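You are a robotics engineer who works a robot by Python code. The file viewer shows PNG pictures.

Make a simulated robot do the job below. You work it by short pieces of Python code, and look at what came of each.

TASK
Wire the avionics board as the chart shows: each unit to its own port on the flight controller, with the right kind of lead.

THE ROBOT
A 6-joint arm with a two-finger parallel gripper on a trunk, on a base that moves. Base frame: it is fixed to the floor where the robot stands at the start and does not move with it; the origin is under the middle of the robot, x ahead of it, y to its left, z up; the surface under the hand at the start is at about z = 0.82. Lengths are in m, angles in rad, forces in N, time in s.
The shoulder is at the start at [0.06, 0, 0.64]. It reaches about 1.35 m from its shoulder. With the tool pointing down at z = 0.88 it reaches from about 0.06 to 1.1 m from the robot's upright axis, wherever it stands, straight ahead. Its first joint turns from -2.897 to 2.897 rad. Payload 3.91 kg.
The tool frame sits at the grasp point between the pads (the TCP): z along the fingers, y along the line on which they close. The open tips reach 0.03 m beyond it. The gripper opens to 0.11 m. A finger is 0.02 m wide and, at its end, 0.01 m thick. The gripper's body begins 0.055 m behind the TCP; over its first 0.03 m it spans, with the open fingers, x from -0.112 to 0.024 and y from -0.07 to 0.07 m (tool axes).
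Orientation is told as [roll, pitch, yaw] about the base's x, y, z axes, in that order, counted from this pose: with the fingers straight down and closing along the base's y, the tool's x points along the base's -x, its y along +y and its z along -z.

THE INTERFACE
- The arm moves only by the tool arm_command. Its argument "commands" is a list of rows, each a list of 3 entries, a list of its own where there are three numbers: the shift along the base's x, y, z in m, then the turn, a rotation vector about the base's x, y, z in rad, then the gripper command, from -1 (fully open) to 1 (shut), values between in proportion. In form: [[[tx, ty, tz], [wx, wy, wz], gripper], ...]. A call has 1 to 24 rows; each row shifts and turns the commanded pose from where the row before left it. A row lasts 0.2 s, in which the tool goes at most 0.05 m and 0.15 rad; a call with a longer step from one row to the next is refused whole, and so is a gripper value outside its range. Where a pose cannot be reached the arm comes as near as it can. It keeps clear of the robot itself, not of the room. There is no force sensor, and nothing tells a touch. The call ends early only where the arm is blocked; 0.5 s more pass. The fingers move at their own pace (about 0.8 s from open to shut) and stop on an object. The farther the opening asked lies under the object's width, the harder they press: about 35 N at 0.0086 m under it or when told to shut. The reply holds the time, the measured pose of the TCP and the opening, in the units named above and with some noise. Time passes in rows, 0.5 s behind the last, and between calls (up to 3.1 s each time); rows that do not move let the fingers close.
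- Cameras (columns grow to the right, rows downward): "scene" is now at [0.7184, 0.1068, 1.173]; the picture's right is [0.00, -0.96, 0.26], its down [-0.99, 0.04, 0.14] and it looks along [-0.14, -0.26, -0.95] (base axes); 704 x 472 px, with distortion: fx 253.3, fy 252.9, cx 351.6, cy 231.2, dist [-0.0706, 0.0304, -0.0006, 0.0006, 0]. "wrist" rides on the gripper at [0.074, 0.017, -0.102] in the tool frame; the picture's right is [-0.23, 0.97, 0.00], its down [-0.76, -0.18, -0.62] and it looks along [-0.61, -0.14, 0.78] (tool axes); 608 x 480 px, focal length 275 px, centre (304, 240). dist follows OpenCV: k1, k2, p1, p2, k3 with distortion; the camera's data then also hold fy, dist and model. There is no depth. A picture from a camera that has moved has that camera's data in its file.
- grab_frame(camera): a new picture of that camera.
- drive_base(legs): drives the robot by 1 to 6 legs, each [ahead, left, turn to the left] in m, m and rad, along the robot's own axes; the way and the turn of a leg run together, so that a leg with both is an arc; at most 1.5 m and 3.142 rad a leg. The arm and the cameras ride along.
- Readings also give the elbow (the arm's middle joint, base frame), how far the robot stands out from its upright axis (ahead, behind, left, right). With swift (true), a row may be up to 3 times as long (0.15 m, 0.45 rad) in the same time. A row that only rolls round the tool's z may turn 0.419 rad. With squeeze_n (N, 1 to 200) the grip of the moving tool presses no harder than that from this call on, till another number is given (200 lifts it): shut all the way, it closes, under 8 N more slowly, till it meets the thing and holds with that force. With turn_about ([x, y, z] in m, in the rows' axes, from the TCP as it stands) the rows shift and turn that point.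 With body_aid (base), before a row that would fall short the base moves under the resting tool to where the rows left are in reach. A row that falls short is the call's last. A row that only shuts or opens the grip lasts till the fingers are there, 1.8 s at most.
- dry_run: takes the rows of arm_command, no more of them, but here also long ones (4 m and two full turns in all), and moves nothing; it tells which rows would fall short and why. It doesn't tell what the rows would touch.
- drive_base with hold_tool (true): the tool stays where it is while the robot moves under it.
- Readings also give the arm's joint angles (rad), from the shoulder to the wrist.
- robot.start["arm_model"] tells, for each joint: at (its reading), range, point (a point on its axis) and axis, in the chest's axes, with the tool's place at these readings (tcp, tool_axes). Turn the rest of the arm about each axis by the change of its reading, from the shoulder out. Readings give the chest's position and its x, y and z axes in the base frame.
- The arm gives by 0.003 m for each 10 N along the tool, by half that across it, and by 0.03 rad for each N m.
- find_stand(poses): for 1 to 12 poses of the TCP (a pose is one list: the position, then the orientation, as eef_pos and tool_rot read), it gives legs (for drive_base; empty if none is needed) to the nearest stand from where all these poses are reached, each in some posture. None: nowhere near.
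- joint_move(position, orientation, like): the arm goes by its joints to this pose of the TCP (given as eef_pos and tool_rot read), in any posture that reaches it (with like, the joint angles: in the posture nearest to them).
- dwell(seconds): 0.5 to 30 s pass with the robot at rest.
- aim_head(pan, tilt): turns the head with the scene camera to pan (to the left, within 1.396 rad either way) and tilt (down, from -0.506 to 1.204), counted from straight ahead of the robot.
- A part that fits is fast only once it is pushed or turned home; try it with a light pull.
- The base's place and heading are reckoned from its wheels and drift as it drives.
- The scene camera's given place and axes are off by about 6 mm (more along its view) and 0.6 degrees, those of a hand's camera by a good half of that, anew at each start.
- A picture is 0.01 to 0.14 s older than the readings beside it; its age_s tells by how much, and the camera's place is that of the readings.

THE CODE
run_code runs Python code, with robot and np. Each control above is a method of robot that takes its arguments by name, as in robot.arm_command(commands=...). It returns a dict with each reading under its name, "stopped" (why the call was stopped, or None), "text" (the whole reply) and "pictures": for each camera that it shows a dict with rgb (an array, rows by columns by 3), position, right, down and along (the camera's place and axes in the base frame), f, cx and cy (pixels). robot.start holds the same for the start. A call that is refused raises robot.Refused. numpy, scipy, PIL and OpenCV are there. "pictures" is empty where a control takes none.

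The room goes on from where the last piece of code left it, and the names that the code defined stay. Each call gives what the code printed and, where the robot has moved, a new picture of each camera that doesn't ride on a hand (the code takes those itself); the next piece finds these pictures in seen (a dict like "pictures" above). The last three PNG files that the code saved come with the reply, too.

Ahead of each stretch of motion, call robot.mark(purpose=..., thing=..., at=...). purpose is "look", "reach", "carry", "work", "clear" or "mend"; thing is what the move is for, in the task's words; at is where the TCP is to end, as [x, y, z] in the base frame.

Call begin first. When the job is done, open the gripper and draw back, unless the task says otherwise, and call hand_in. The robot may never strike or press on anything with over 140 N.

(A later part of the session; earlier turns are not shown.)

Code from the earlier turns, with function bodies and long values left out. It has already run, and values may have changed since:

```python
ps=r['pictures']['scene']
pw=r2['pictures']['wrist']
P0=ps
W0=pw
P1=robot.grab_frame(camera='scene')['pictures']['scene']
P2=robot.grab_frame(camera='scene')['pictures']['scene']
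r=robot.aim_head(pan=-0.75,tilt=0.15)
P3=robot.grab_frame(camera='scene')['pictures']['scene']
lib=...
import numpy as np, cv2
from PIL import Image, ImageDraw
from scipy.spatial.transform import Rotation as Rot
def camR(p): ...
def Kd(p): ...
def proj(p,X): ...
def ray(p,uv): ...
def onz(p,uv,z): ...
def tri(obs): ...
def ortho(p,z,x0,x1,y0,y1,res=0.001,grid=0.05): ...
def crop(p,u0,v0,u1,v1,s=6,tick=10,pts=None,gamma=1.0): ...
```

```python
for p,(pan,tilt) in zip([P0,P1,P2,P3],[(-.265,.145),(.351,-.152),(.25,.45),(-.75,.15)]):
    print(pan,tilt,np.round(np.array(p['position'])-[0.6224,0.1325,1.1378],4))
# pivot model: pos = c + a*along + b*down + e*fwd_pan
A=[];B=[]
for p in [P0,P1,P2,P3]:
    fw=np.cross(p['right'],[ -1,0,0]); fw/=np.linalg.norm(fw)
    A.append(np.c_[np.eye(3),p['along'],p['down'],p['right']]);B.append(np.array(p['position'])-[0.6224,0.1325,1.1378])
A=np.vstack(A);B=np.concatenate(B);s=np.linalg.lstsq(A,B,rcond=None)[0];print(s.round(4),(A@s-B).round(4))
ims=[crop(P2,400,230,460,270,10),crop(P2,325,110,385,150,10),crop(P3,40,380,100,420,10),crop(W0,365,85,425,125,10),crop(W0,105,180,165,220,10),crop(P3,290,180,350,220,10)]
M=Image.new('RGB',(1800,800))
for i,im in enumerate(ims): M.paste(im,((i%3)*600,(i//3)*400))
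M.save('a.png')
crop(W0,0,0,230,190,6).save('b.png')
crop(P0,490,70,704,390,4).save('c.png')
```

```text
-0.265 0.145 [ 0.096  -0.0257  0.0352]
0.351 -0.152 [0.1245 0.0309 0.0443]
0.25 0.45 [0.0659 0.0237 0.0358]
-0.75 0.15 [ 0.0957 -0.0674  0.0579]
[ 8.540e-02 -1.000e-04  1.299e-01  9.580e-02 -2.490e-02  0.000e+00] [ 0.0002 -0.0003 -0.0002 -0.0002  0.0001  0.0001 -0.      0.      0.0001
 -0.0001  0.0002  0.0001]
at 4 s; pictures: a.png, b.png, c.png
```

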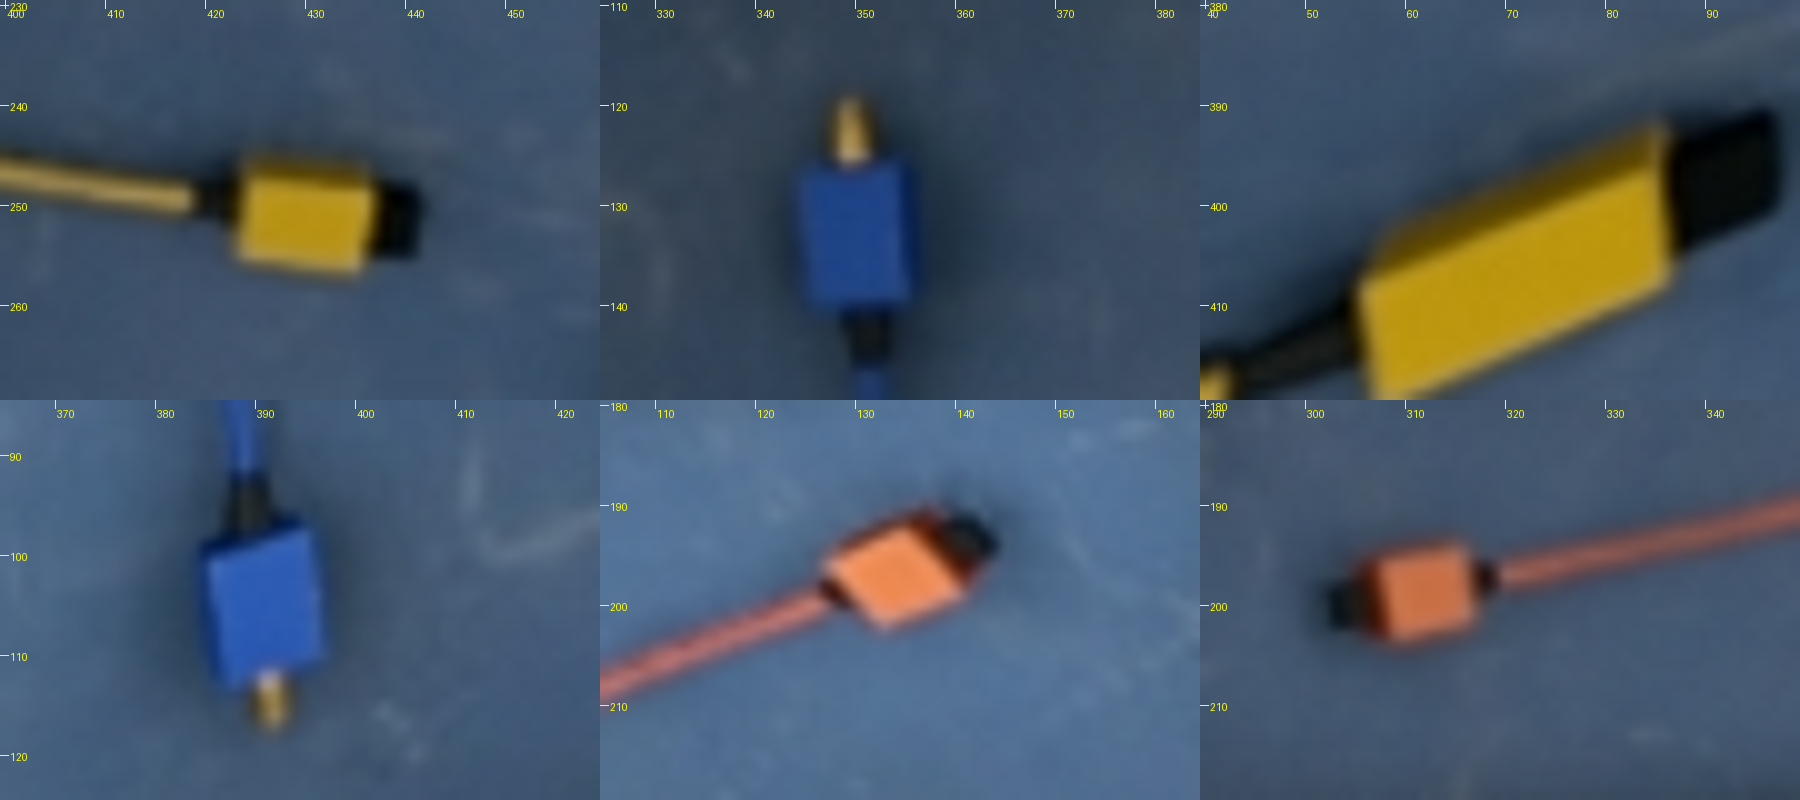

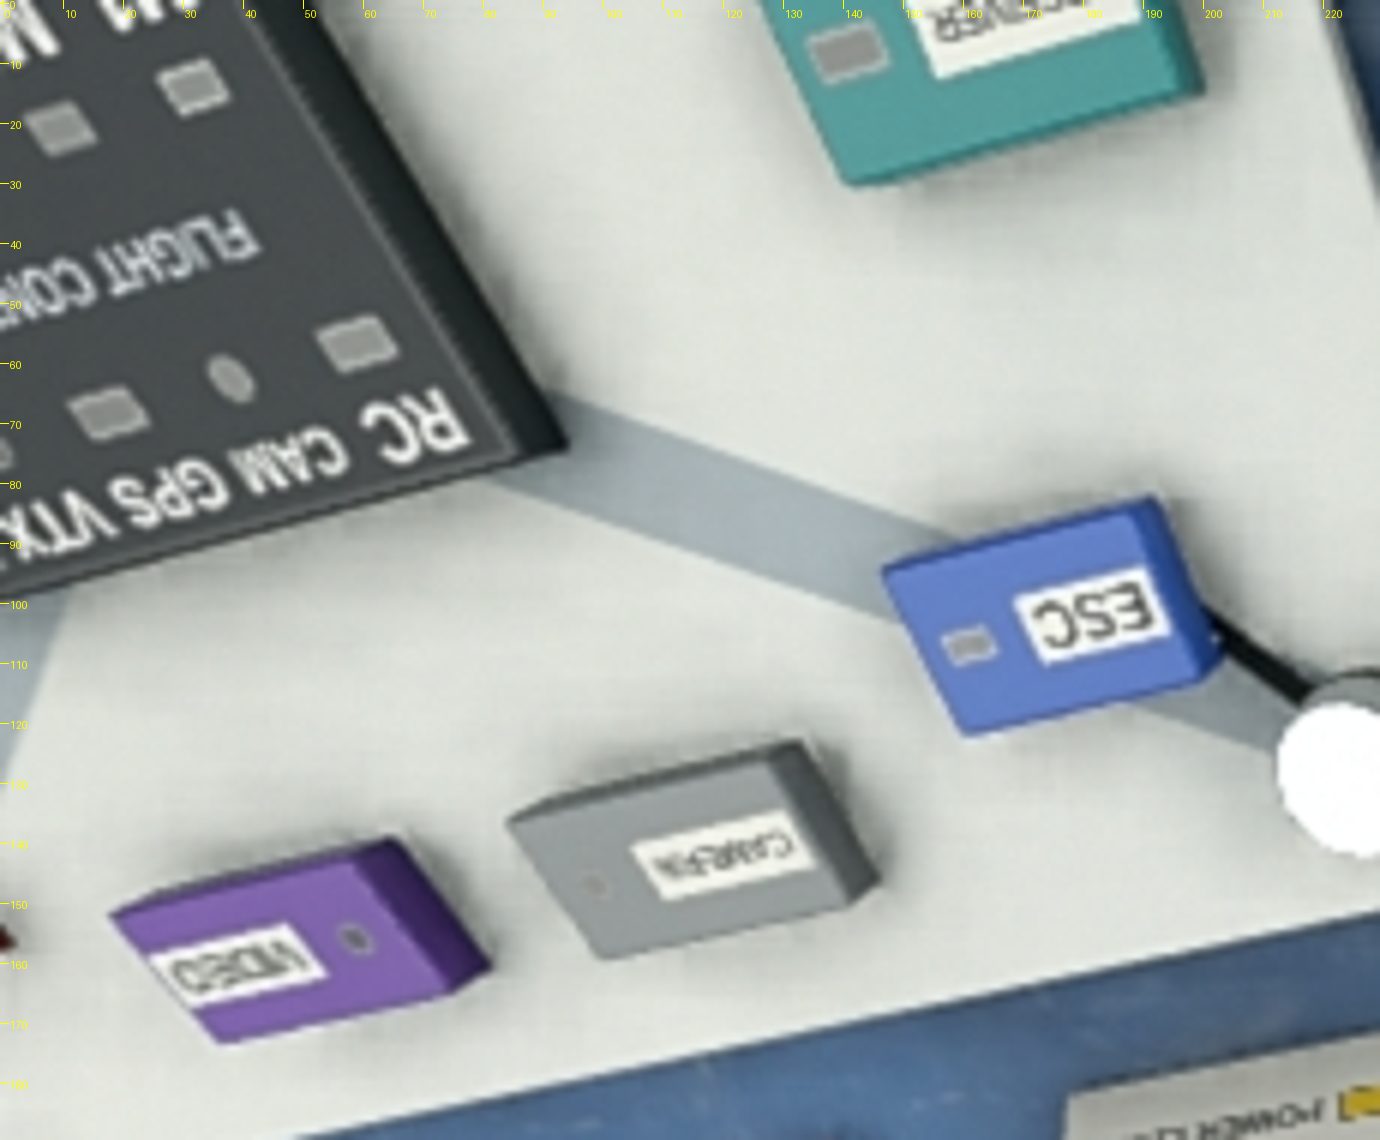

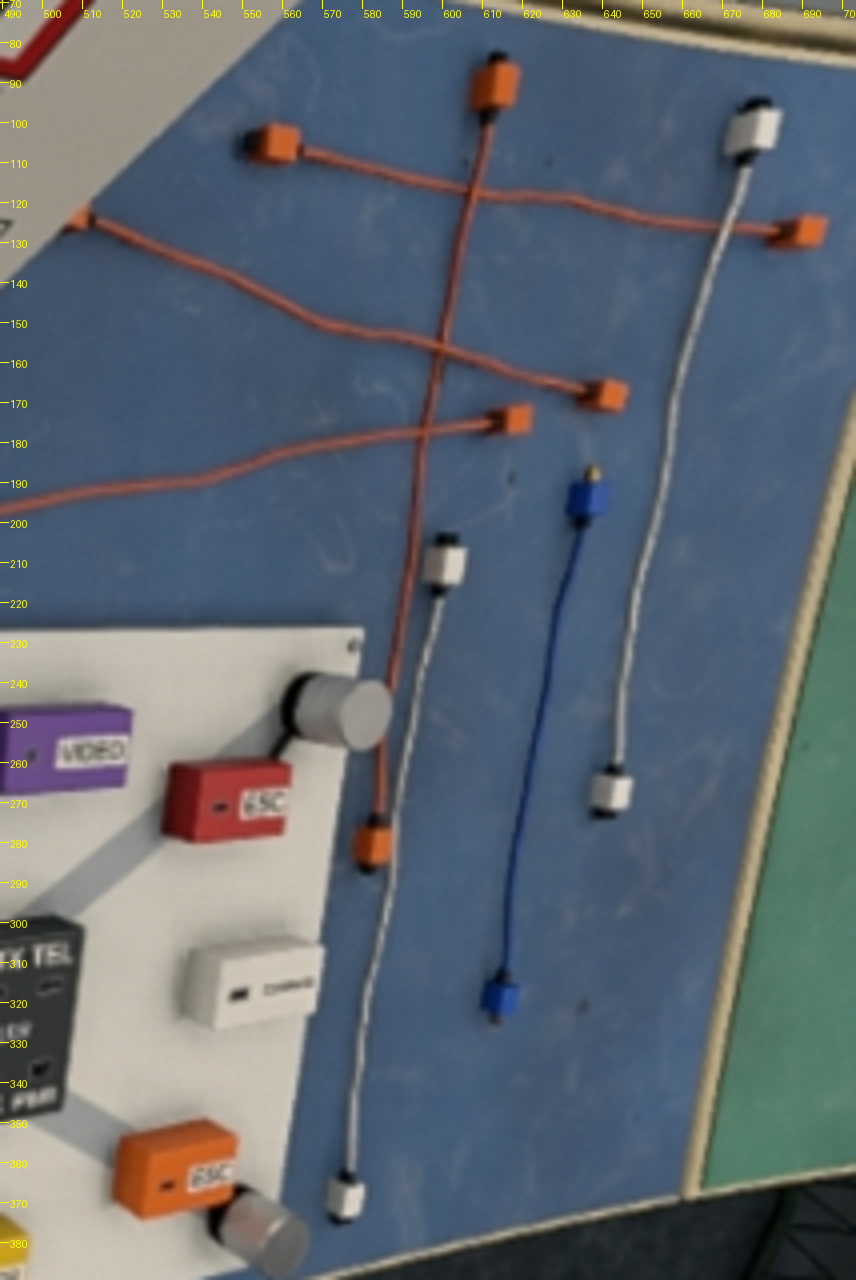

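```python
print(r['text'])
lib2=r'''
from scipy.optimize import least_squares
R0=np.diag([-1.,1,-1])
def rpy2R(a): return Rot.from_euler('xyz',a).as_matrix()@R0
def R2rpy(R): return Rot.from_matrix(R@R0.T).as_euler('xyz')
AM=robot.start['arm_model']; AT=np.array(AM['at']); RNG=np.array(AM['range']); PT=np.array(AM['point']); AX=np.array(AM['axis'])
def fk(q,chest,full=False):
    R=np.eye(3); t=np.zeros(3); pts=[]
    for i in range(7):
        pts.append(R@PT[i]+t)
        if i==2: continue
        a=AX[i]/np.linalg.norm(AX[i]); Ri=Rot.from_rotvec(a*(q[i]-AT[i])).as_matrix()
        t=t+R@(PT[i]-Ri@PT[i]); R=R@Ri
    p=R@np.array(AM['tcp'])+t; Rt=R@np.array(AM['tool_axes']).T
    c,Rc=chest
    if full: return c+Rc@p,Rc@Rt,[c+Rc@x for x in pts]
    return c+Rc@p,Rc@Rt
IDX=[0,1,3,4,5,6]
def ik(p,R,chest,q0,lim=True):
    def f(x):
        q=np.zeros(7);q[IDX]=x; pp,RR=fk(q,chest)
        return np.r_[pp-p,0.3*Rot.from_matrix(RR@R.T).as_rotvec()]
    x0=np.array(q0)[IDX]
    if lim:
        s=least_squares(f,np.clip(x0,RNG[IDX,0]+1e-6,RNG[IDX,1]-1e-6),bounds=(RNG[IDX,0],RNG[IDX,1]))
    else: s=least_squares(f,x0,method='lm')
    q=np.zeros(7);q[IDX]=s.x
    return q,np.linalg.norm(s.fun)
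def chest_of(r): return np.array(r['chest position']),np.array(r['chest axes']).T
def Ryp(yaw,pitch):
    "degrees; pitch>0: fingers lean away from the head side (head low); pitch<0: head on top"
    return rpy2R([0,np.radians(pitch),np.radians(yaw)])
'''
open('lib2.py','w').write(lib2); exec(lib2)
ch=chest_of(r); q=np.array(r['joint angles']); print(fk(q,ch))
print(Ryp(0,-45).round(2))
print('floor behind',onz(P2,[[350,372],[352,400],[430,420],[500,405],[150,360]],0.0).round(2))
S={'RC':(.513,-.138),'TEL':(.513,-.251),'M1':(.473,-.137),'PWR':(.473,-.25),'blue':(.589,-.055),'red':(.58,-.35),'COMP':(.484,-.378),'or':(.388,-.347),'POW':(.36,-.204),'MOD':(.36,-.155),'green':(.393,-.05),'RX':(.493,-.023)}
for bx,by in [(0,0),(-.12,-.2),(-.2,-.2)]:
    c=(ch[0]+[bx,by,0],ch[1]); print('base',bx,by)
    for n,(x,y) in S.items():
        R=Ryp(0,-48); p=np.array([x,y,.865])-0.025*R[:,2]
        qq,e=ik(p,R,c,q); print(' ',n,qq.round(2),round(e,4))
```

```text
clock: 4.5
eef_pos: [0.6224, 0.1325, 1.1378]
tool_rot: [-0.002, 0.002, -0.001]
finger_gap: 0.1098
joint angles: [-0.232, -0.016, 0.0, 1.466, 0.0, 1.691, 0.232]
elbow: [0.0961, 0.0082, 1.2323]
robot x, y, heading: [-0.0013, -0.0015, -0.001]
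stands out: [0.744, 0.305, 0.305, 0.305]
chest position: [0.0616, -0.0001, 0.6396]
chest axes: [[1.0, 0.0, -0.0029], [0.0, 1.0, -0.0004], [0.0029, 0.0004, 1.0]]
head pan, tilt: [-0.75, 0.15]
(array([0.61895924, 0.13160938, 1.14064534]), array([[-1.00001603e+00,  1.08751280e-04,  5.96634802e-04],
       [ 1.05750561e-04,  1.00000013e+00,  1.98491466e-04],
       [-5.96613589e-04,  1.98554144e-04, -1.00001617e+00]]))
[[-0.71  0.    0.71]
 [ 0.    1.    0.  ]
 [-0.71  0.   -0.71]]
floor behind [[-1.08  0.47  0.  ]
 [-1.44  0.45  0.  ]
 [-1.45 -0.17  0.  ]
 [-1.08 -0.57  0.  ]
 [-1.75  2.73  0.  ]]
base 0 0
  RC [ 0.45 -0.43  0.    2.42  0.76  0.49 -1.02] 0.0
  TEL [ 0.73 -0.3   0.    2.33  0.95  0.65 -1.37] 0.0
  M1 [ 0.51 -0.51  0.    2.46  0.77  0.55 -1.05] 0.0
  PWR [ 0.8  -0.36  0.    2.37  0.95  0.72 -1.41] 0.0
  blue [ 0.15 -0.33  0.    2.36  0.38  0.31 -0.46] 0.0
  red [ 0.79 -0.1   0.    2.16  0.99  0.68 -1.46] 0.0
  COMP [ 0.98 -0.16  0.    2.22  1.    0.83 -1.59] 0.0
  or [ 1.14 -0.3   0.    2.33  0.97  0.96 -1.67] 0.0
  POW [ 1.   -0.59  0.    2.5   0.9   0.93 -1.46] 0.0
  MOD [ 0.87 -0.68  0.    2.54  0.85  0.87 -1.31] 0.0
  green [ 0.3  -0.76  0.    2.57  0.42  0.56 -0.57] 0.0
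  RX [ 0.09 -0.54  0.    2.48  0.18  0.37 -0.22] 0.0
base -0.12 -0.2
  RC [-0.15 -0.25  0.    2.29 -0.41  0.29  0.5 ] 0.0
  TEL [ 0.12 -0.25  0.    2.29  0.34  0.28 -0.41] 0.0
  M1 [-0.17 -0.32  0.    2.35 -0.43  0.31  0.53] 0.0
  PWR [ 0.14 -0.33  0.    2.35  0.35  0.3  -0.42] 0.0
  blue [-0.3  -0.09  0.    2.15 -0.7   0.34  0.87] 0.0
  red [ 0.31 -0.1   0.    2.16  0.72  0.35 -0.9 ] 0.0
  COMP [ 0.44 -0.24  0.    2.28  0.83  0.45 -1.09] 0.0
  or [ 0.49 -0.43  0.    2.42  0.79  0.51 -1.06] 0.0
  POW [ 0.01 -0.57  0.    2.49  0.03  0.38 -0.04] 0.0
  MOD [-0.18 -0.56  0.    2.49 -0.35  0.4   0.44] 0.0
  green [-0.49 -0.42  0.    2.41 -0.8   0.51  1.07] 0.0
  RX [-0.43 -0.22  0.    2.27 -0.83  0.44  1.08] 0.0
base -0.2 -0.2
  RC [-0.13 -0.11  0.    2.17 -0.37  0.27  0.45] 0.0
  TEL [ 0.1  -0.11  0.    2.17  0.31  0.26 -0.37] 0.0
  M1 [-0.14 -0.18  0.    2.23 -0.4   0.28  0.48] 0.0
  PWR [ 0.11 -0.18  0.    2.23  0.32  0.27 -0.38] 0.0
  blue [-0.25  0.04  0.    2.01 -0.62  0.33  0.77] 0.0
  red [ 0.27  0.03  0.    2.02  0.64  0.33 -0.8 ] 0.0
  COMP [ 0.37 -0.11  0.    2.17  0.79  0.39 -1.01] 0.0
  or [ 0.39 -0.29  0.    2.32  0.77  0.42 -0.99] 0.0
  POW [ 0.01 -0.4   0.    2.4   0.03  0.3  -0.03] 0.0
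  MOD [-0.14 -0.39  0.    2.39 -0.33  0.32  0.4 ] 0.0
  green [-0.39 -0.28  0.    2.31 -0.78  0.42  1.  ] 0.0
  RX [-0.37 -0.09  0.    2.15 -0.79  0.39  1.  ] 0.0
at 4 s; pictures: none, as the robot has not moved
```

```python
import pickle
LOG=[]
def snap(tag,cams=('scene','wrist'),n=3):
    out={'tag':tag}
    for c in cams:
        fr=[robot.grab_frame(camera=c)['pictures'][c] for _ in range(n)]
        p=dict(fr[-1]); p['rgb']=np.mean([f['rgb'].astype(np.float32) for f in fr],0).round().astype(np.uint8)
        for k in ('position','right','down','along'): p[k]=np.mean([f[k] for f in fr],0)
        out[c]=p
    out['r']={k:v for k,v in LAST.items() if k!='pictures'}
    LOG.append(out); pickle.dump(out,open('log%03d.pkl'%(len(LOG)-1),'wb'))
    return out
def show(o,s=2):
    for c,nm in (('scene','s.png'),('wrist','w.png')):
        if c in o:
            a=o[c]['rgb']; Image.fromarray(a).resize((a.shape[1]*s,a.shape[0]*s),Image.LANCZOS).save(nm)
robot.mark(purpose='reach',thing='leads',at=[0.47,-0.067,1.138])
LAST=robot.drive_base(legs=[[-0.15,-0.2,0]])
print(LAST['text'])
LAST=robot.aim_head(pan=-0.3,tilt=0.1)
print(LAST['text'])
o=snap('board1'); show(o)
print({a:b for a,b in o['scene'].items() if a!='rgb'})
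print(robot.grab_frame(camera='scene').keys())
```

```text
clock: 6.6
eef_pos: [0.4736, -0.0674, 1.1387]
tool_rot: [0.0, 0.001, 0.008]
finger_gap: 0.1098
joint angles: [-0.232, -0.016, 0.0, 1.466, 0.0, 1.691, 0.232]
elbow: [-0.0516, -0.1962, 1.234]
robot x, y, heading: [-0.148, -0.2037, 0.008]
stands out: [0.744, 0.305, 0.305, 0.305]
chest position: [-0.0872, -0.2045, 0.6385]
chest axes: [[1.0, 0.0069, -0.0028], [-0.0069, 1.0, -0.0004], [0.0028, 0.0004, 1.0]]
head pan, tilt: [-0.75, 0.15]
clock: 7.9
eef_pos: [0.4738, -0.0672, 1.1385]
tool_rot: [-0.002, 0.001, 0.008]
finger_gap: 0.1098
joint angles: [-0.232, -0.016, 0.0, 1.466, 0.0, 1.691, 0.232]
elbow: [-0.0516, -0.1962, 1.234]
robot x, y, heading: [-0.148, -0.2036, 0.008]
stands out: [0.745, 0.305, 0.305, 0.305]
chest position: [-0.0871, -0.2044, 0.6385]
chest axes: [[1.0, 0.0071, -0.0029], [-0.0071, 1.0, -0.0005], [0.0029, 0.0005, 1.0]]
head pan, tilt: [-0.298, 0.099]
{'position': array([ 0.5742, -0.0954,  1.1744]), 'right': array([ 0.0074, -0.9553,  0.2955]), 'down': array([-0.995 ,  0.0224,  0.0973]), 'along': array([-0.0996, -0.2948, -0.9504]), 'f': 253.3, 'cx': 351.6, 'cy': 231.2, 'fy': 252.9, 'dist': array([-0.0706,  0.0304, -0.0006,  0.0006,  0.    ]), 'model': 'radial', 'age_s': 0.031}
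dict_keys(['stopped', 'text', 'taken', 'pictures'])
at 8 s; pictures: scene, s.png, w.png
```

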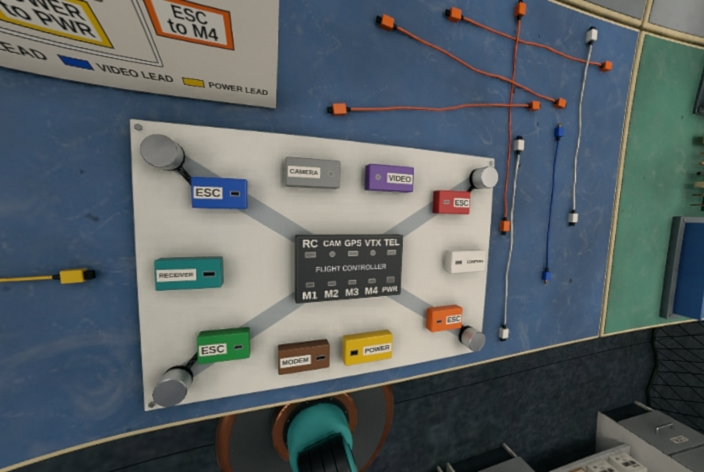

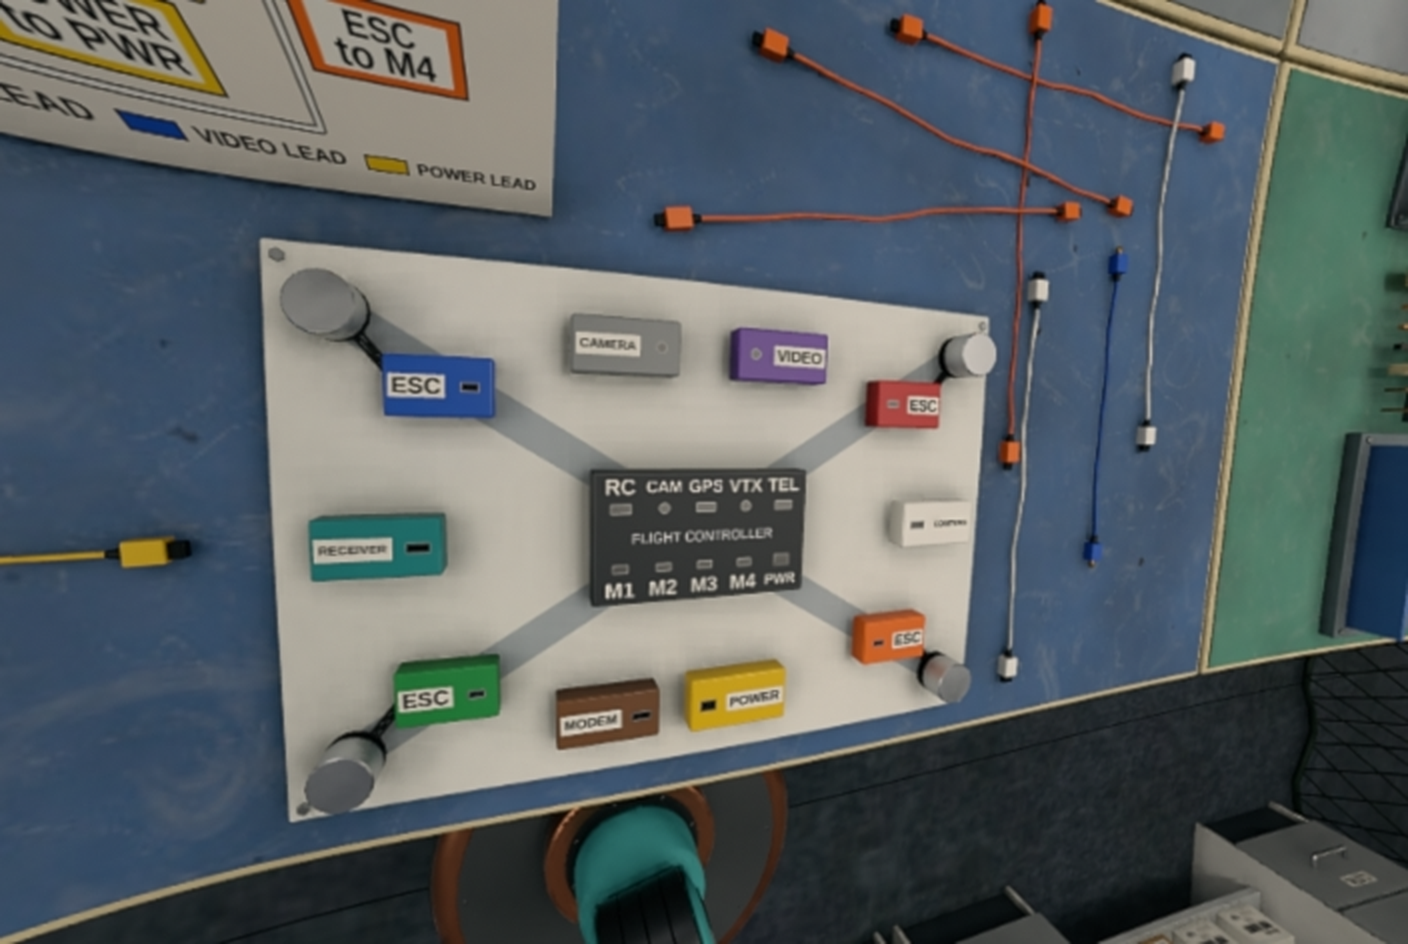

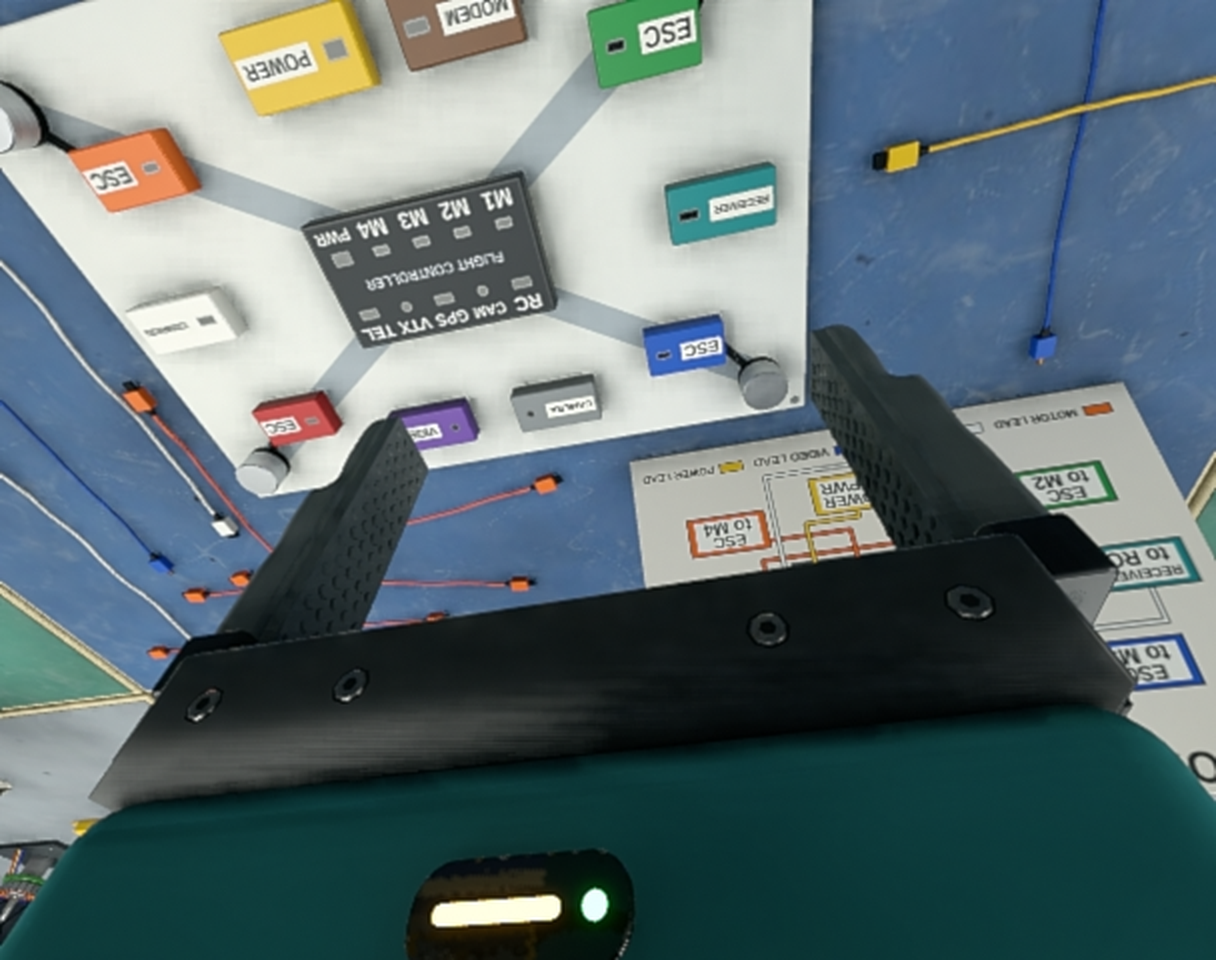

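```python
for i in range(4):
    g=robot.grab_frame(camera='wrist'); p=g['pictures']['wrist']; print(p['position'],p['along'],p['age_s'],g['taken'],p['rgb'][100:110,100:110].mean())
a=robot.grab_frame(camera='wrist')['pictures']['wrist']['rgb'].astype(float); b=robot.grab_frame(camera='wrist')['pictures']['wrist']['rgb'].astype(float)
print('noise',(a-b).std()/1.414)
a=robot.grab_frame(camera='scene')['pictures']['scene']['rgb'].astype(float); b=robot.grab_frame(camera='scene')['pictures']['scene']['rgb'].astype(float)
print('noise',(a-b).std()/1.414)
ch=chest_of(LAST); q=np.array(LAST['joint angles'])
for n,(x,y,yaw) in {'W1near':(.322,-.52,0),'W1far':(.688,-.525,180),'W2near':(.55,-.69,0),'B1near':(.432,-.625,0),'B1far':(.722,-.63,180),'A':(.707,-.19,-90),'C':(.88,-.38,-90),'Dnear':(.538,-.5,0),'Y':(.49,.12,90),'B2near':(.362,.228,0)}.items():
    for a in (45,):
        R=Ryp(yaw,a); p=np.array([x,y,.828])-0.025*R[:,2]
        best=[]
        for j7 in (-2.5,0,2.5):
            qq,e=ik(p,R,ch,np.r_[q[:6],j7]); best.append((e,qq))
        e,qq=min(best,key=lambda t:t[0]); print(n,a,qq.round(2),round(e,4))
ortho(o['scene'],0.826,0.27,0.97,-0.8,-0.1,0.0006).save('a.png')
```

```text
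[ 0.3995 -0.0501  1.2413] [ 0.6063 -0.1384 -0.7831] 0.05  222.02333333333334
[ 0.3995 -0.0501  1.2413] [ 0.6063 -0.1384 -0.7831] 0.05  232.75
[ 0.3995 -0.0501  1.2413] [ 0.6063 -0.1384 -0.7831] 0.05  213.82
[ 0.3995 -0.0501  1.2413] [ 0.6063 -0.1384 -0.7831] 0.05  219.72333333333333
noise 2.825504337973144
noise 0.7662775029208946
W1near 45 [ 0.51  0.18  0.    1.89 -0.36  1.77 -0.45] 0.0
W1far 45 [ 0.49  0.24  0.    1.81 -2.37 -0.49 -1.06] 0.0
W2near 45 [ 0.55  0.65  0.    1.17 -0.41  1.99 -0.58] 0.0
B1near 45 [ 0.56  0.41  0.    1.56 -0.4   1.85 -0.52] 0.0
B1far 45 [ 0.59  0.37  0.    1.63 -2.37 -0.59 -1.11] 0.0
A 45 [0.19 0.43 0.   1.54 0.78 1.42 1.16] 0.0
C 45 [0.34 0.85 0.   0.81 0.74 1.74 1.27] 0.0
Dnear 45 [ 0.36  0.48  0.    1.46 -0.27  1.94 -0.36] 0.0
Y 45 [-0.69  0.34  0.    1.67 -0.58  1.68 -0.77] 0.0
B2near 45 [-0.61  0.33  0.    1.68  0.43  1.79  0.56] 0.0
at 8 s; pictures: a.png
```

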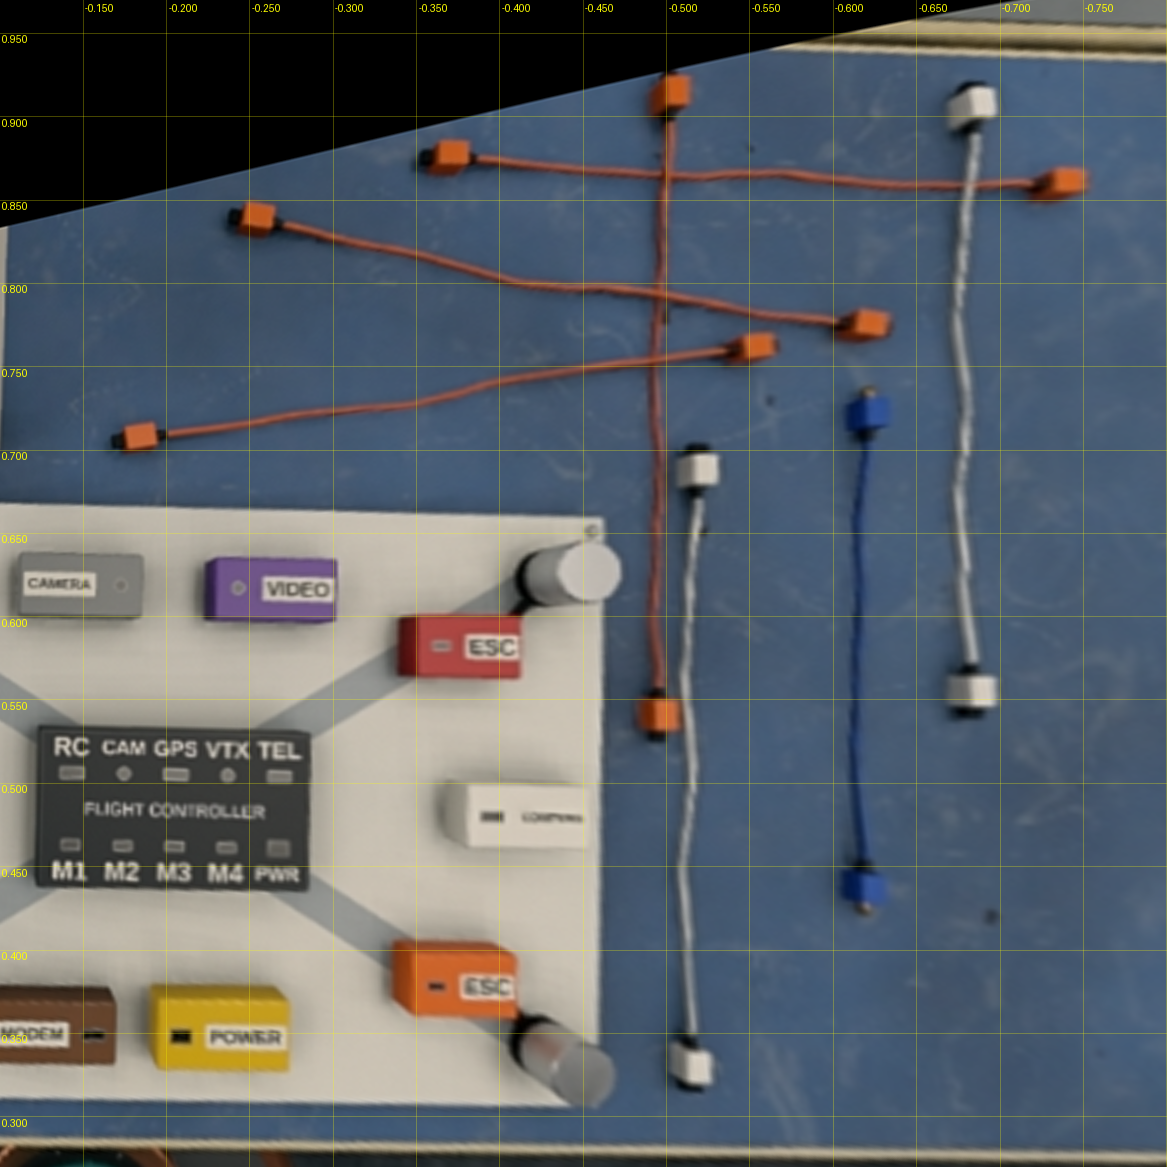

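```python
lib3=r'''
from scipy.interpolate import PchipInterpolator, CubicSpline
from scipy.spatial.transform import RotationSpline
def meas(r=None):
    r=r or LAST
    return np.array(r['eef_pos'],float),rpy2R(r['tool_rot'])
def g_of(gap): return float(np.clip(1-2*gap/0.11,-1,1))
def plan(start,way,vmax=0.04,wmax=0.13,tipz=0.0,nmin=2,smooth=True):
    "start=(p,R,g); way=[(p,R,g),..] of the TCP. A smooth path, eased at both ends; returns poses per row"
    K=[start]+list(way)
    P=np.array([k[0]+k[1][:,2]*tipz for k in K]); Rs=Rot.from_matrix([k[1] for k in K]); G=np.array([k[2] for k in K])
    seg=[max(np.linalg.norm(P[i+1]-P[i])/vmax,(Rs[i+1]*Rs[i].inv()).magnitude()/wmax,1e-3) for i in range(len(K)-1)]
    T=np.r_[0,np.cumsum(seg)]
    fp=PchipInterpolator(T,P) if (len(K)>2 and smooth) else (lambda t:np.stack([np.interp(t,T,P[:,j]) for j in range(3)],-1))
    from scipy.spatial.transform import Slerp
    fr=Slerp(T,Rs)
    tt=np.linspace(0,T[-1],1201); pp=fp(tt); rr=fr(tt); pp=pp-rr.as_matrix()[:,:,2]*tipz
    ds=np.maximum(np.linalg.norm(np.diff(pp,axis=0),axis=1)/vmax,(rr[1:]*rr[:-1].inv()).magnitude()/wmax)+1e-9
    s=np.r_[0,np.cumsum(ds)]; L=s[-1]
    n=max(nmin,int(np.ceil(L+(1.2 if L>2 else 0.6))))
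    while True:
        w=np.ones(n)
        if n>=5: w[[0,-1]]=0.45; w[[1,-2]]=0.85
        elif n>=3: w[[0,-1]]=0.6
        w=w/w.sum()*L
        if w.max()<=1.05: break
        n+=1
    t=np.interp(np.cumsum(w),s,tt).clip(0,T[-1]); t[-1]=T[-1]
    Rm=fr(t).as_matrix(); p=fp(t)-Rm[:,:,2]*tipz; g=np.interp(t,T,G)
    return [(p[i],Rm[i],float(g[i])) for i in range(n)]
def rows_of(start,poses):
    rows=[];p0,Rp=start[0],start[1]
    for p,R,g in poses:
        rows.append([[float(v) for v in p-p0],[float(v) for v in Rot.from_matrix(R@Rp.T).as_rotvec()],float(np.clip(g,-1,1))]); p0,Rp=p,R
    return rows
def check(poses,verbose=False):
    q=np.array(LAST['joint angles']); ch=chest_of(LAST); Q=[q]
    for p,R,g in poses:
        q,e=ik(p,R,ch,q,lim=False); Q.append(q)
        if e>2e-3: print('IK miss',e,p)
    Q=np.array(Q); m=np.minimum(Q-RNG[:,0],RNG[:,1]-Q)[:,IDX].min(0); st=np.abs(np.diff(Q,axis=0)).max(0)[IDX]
    print('rows',len(poses),'margin',m.round(2),'maxstep',st.round(2),'end',Q[-1].round(2))
    if verbose: print(Q.round(2))
    return m.min()>0.01
def run(poses,**kw):
    global LAST,CMD
    rows=rows_of(CMD,poses); nb=int(np.ceil(len(rows)/24)); k=int(np.ceil(len(rows)/nb))
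    for i in range(0,len(rows),k):
        LAST=robot.arm_command(commands=rows[i:i+k],**kw); CMD=poses[min(i+k,len(rows))-1]
        if LAST['stopped']: print('STOPPED',LAST['text']); return False
    p,R=meas(); print('t',LAST['clock'],'err mm',((p-CMD[0])*1e3).round(1),'deg',np.degrees(Rot.from_matrix(R@CMD[1].T).as_rotvec()).round(2),'gap',LAST['finger_gap'],'q',LAST['joint angles'])
    return True
def go(way,vmax=0.04,wmax=0.13,tipz=0.0,nmin=2,extra=0,smooth=True,dry=False,**kw):
    poses=plan(CMD,way,vmax,wmax,tipz,nmin,smooth); poses+= [poses[-1]]*extra
    ok=check(poses)
    if dry: return poses
    if not ok: print('NOT MOVED'); return False
    return run(poses,**kw)
'''
open('lib3.py','w').write(lib3); exec(lib3)
p,R=meas(); CMD=(p,R,-1.0)
robot.mark(purpose='reach',thing='data lead',at=[0.33,-0.515,0.845])
go([(np.array([0.43,-0.16,1.03]),Ryp(0,0),g_of(0.09))])
print(LAST['text'])
o=snap('board2',n=6); show(o)
print({a:b for a,b in o['scene'].items() if a!='rgb'})
```

```text
rows 5 margin [2.63 1.34 0.79 2.86 0.32 2.77] maxstep [0.04 0.03 0.09 0.   0.06 0.04] end [-0.08 -0.13  0.    1.78  0.    1.49  0.09]
t 10.2 err mm [-0.8 -0.8  0.1] deg [ 0.23 -0.06  0.  ] gap 0.0896 q [-0.077, -0.134, 0.0, 1.782, 0.002, 1.489, 0.084]
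clock: 10.2
eef_pos: [0.4292, -0.1608, 1.0301]
tool_rot: [0.004, -0.001, 0.0]
finger_gap: 0.0896
joint angles: [-0.077, -0.134, 0.0, 1.782, 0.002, 1.489, 0.084]
elbow: [-0.1208, -0.2068, 1.2308]
joints allow a turn about the tool's z of: [2.793, -2.967]
robot x, y, heading: [-0.148, -0.2036, 0.008]
stands out: [0.7, 0.305, 0.305, 0.305]
chest position: [-0.0874, -0.2046, 0.6385]
chest axes: [[1.0, 0.007, -0.0024], [-0.007, 1.0, -0.0001], [0.0024, 0.0001, 1.0]]
head pan, tilt: [-0.298, 0.099]
{'position': array([ 0.5295, -0.1892,  1.0667]), 'right': array([-0.0012, -0.9565,  0.2918]), 'down': array([-0.9951,  0.0302,  0.0946]), 'along': array([-0.0993, -0.2903, -0.9518]), 'f': 253.3, 'cx': 351.6, 'cy': 231.2, 'fy': 252.9, 'dist': array([-0.0706,  0.0304, -0.0006,  0.0006,  0.    ]), 'model': 'radial', 'age_s': 0.037}
at 10 s; pictures: scene, s.png, w.png
```

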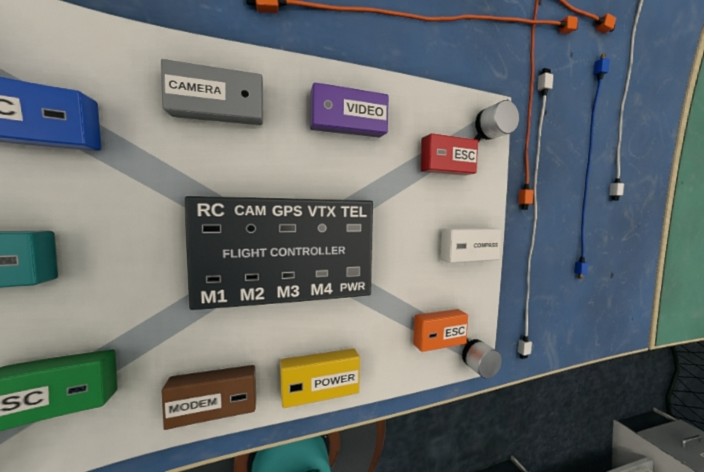

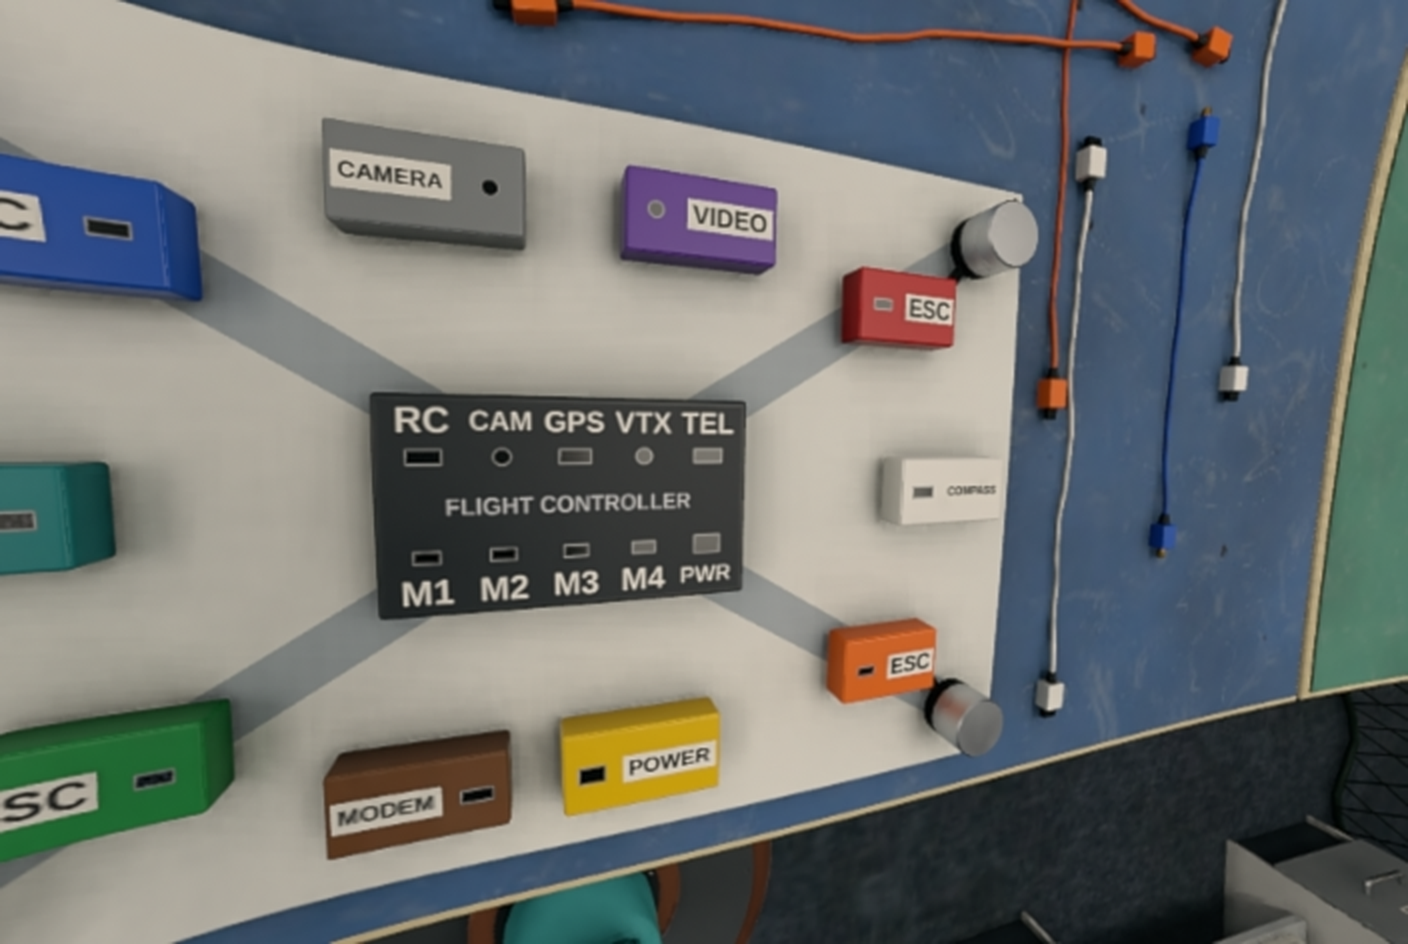

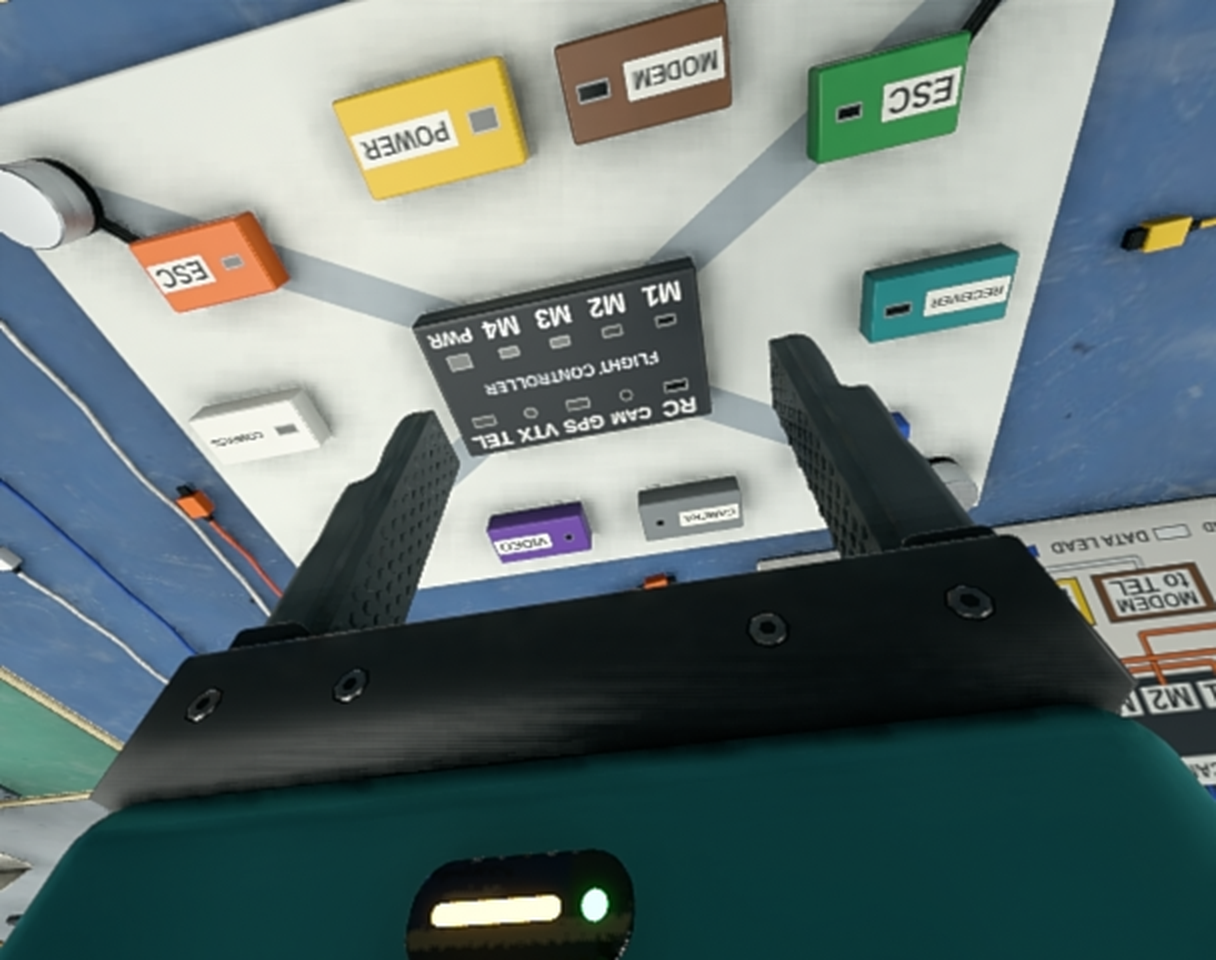

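```python
go([(np.array([0.44,-0.49,0.99]),Ryp(0,12),g_of(0.05))])
print(LAST['text'])
o=snap('right1',n=6); show(o)
robot.mark(purpose='look',thing='third data lead',at=[0.44,-0.49,0.99])
LAST=robot.aim_head(pan=0.7,tilt=-0.3); print(LAST['stands out'])
o=snap('right2',cams=('scene',),n=6)
Image.fromarray(o['scene']['rgb']).resize((1408,944),Image.LANCZOS).save('s2.png')
```

```text
rows 10 margin [2.39 1.33 0.78 2.77 0.4  2.55] maxstep [0.07 0.03 0.03 0.02 0.01 0.07] end [ 0.47  0.08  0.    1.65 -0.09  1.61 -0.46]
t 13.8 err mm [-0.6  0.4 -0.4] deg [ 0.34  0.26 -0.13] gap 0.0496 q [0.475, 0.07, 0.0, 1.651, -0.091, 1.613, -0.461]
clock: 13.8
eef_pos: [0.4394, -0.4896, 0.9896]
tool_rot: [0.006, 0.214, -0.001]
finger_gap: 0.0496
joint angles: [0.475, 0.07, 0.0, 1.651, -0.091, 1.613, -0.461]
elbow: [-0.0096, -0.2448, 1.2293]
joints allow a turn about the tool's z of: [3.316, -2.443]
robot x, y, heading: [-0.148, -0.2036, 0.008]
stands out: [0.73, 0.305, 0.305, 0.351]
chest position: [-0.0866, -0.2046, 0.6397]
chest axes: [[1.0, 0.0071, -0.0031], [-0.007, 1.0, 0.0011], [0.0031, -0.0011, 1.0]]
head pan, tilt: [-0.298, 0.099]
[0.754, 0.305, 0.305, 0.349]
at 15 s; pictures: scene, s.png, w.png, s2.png
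```

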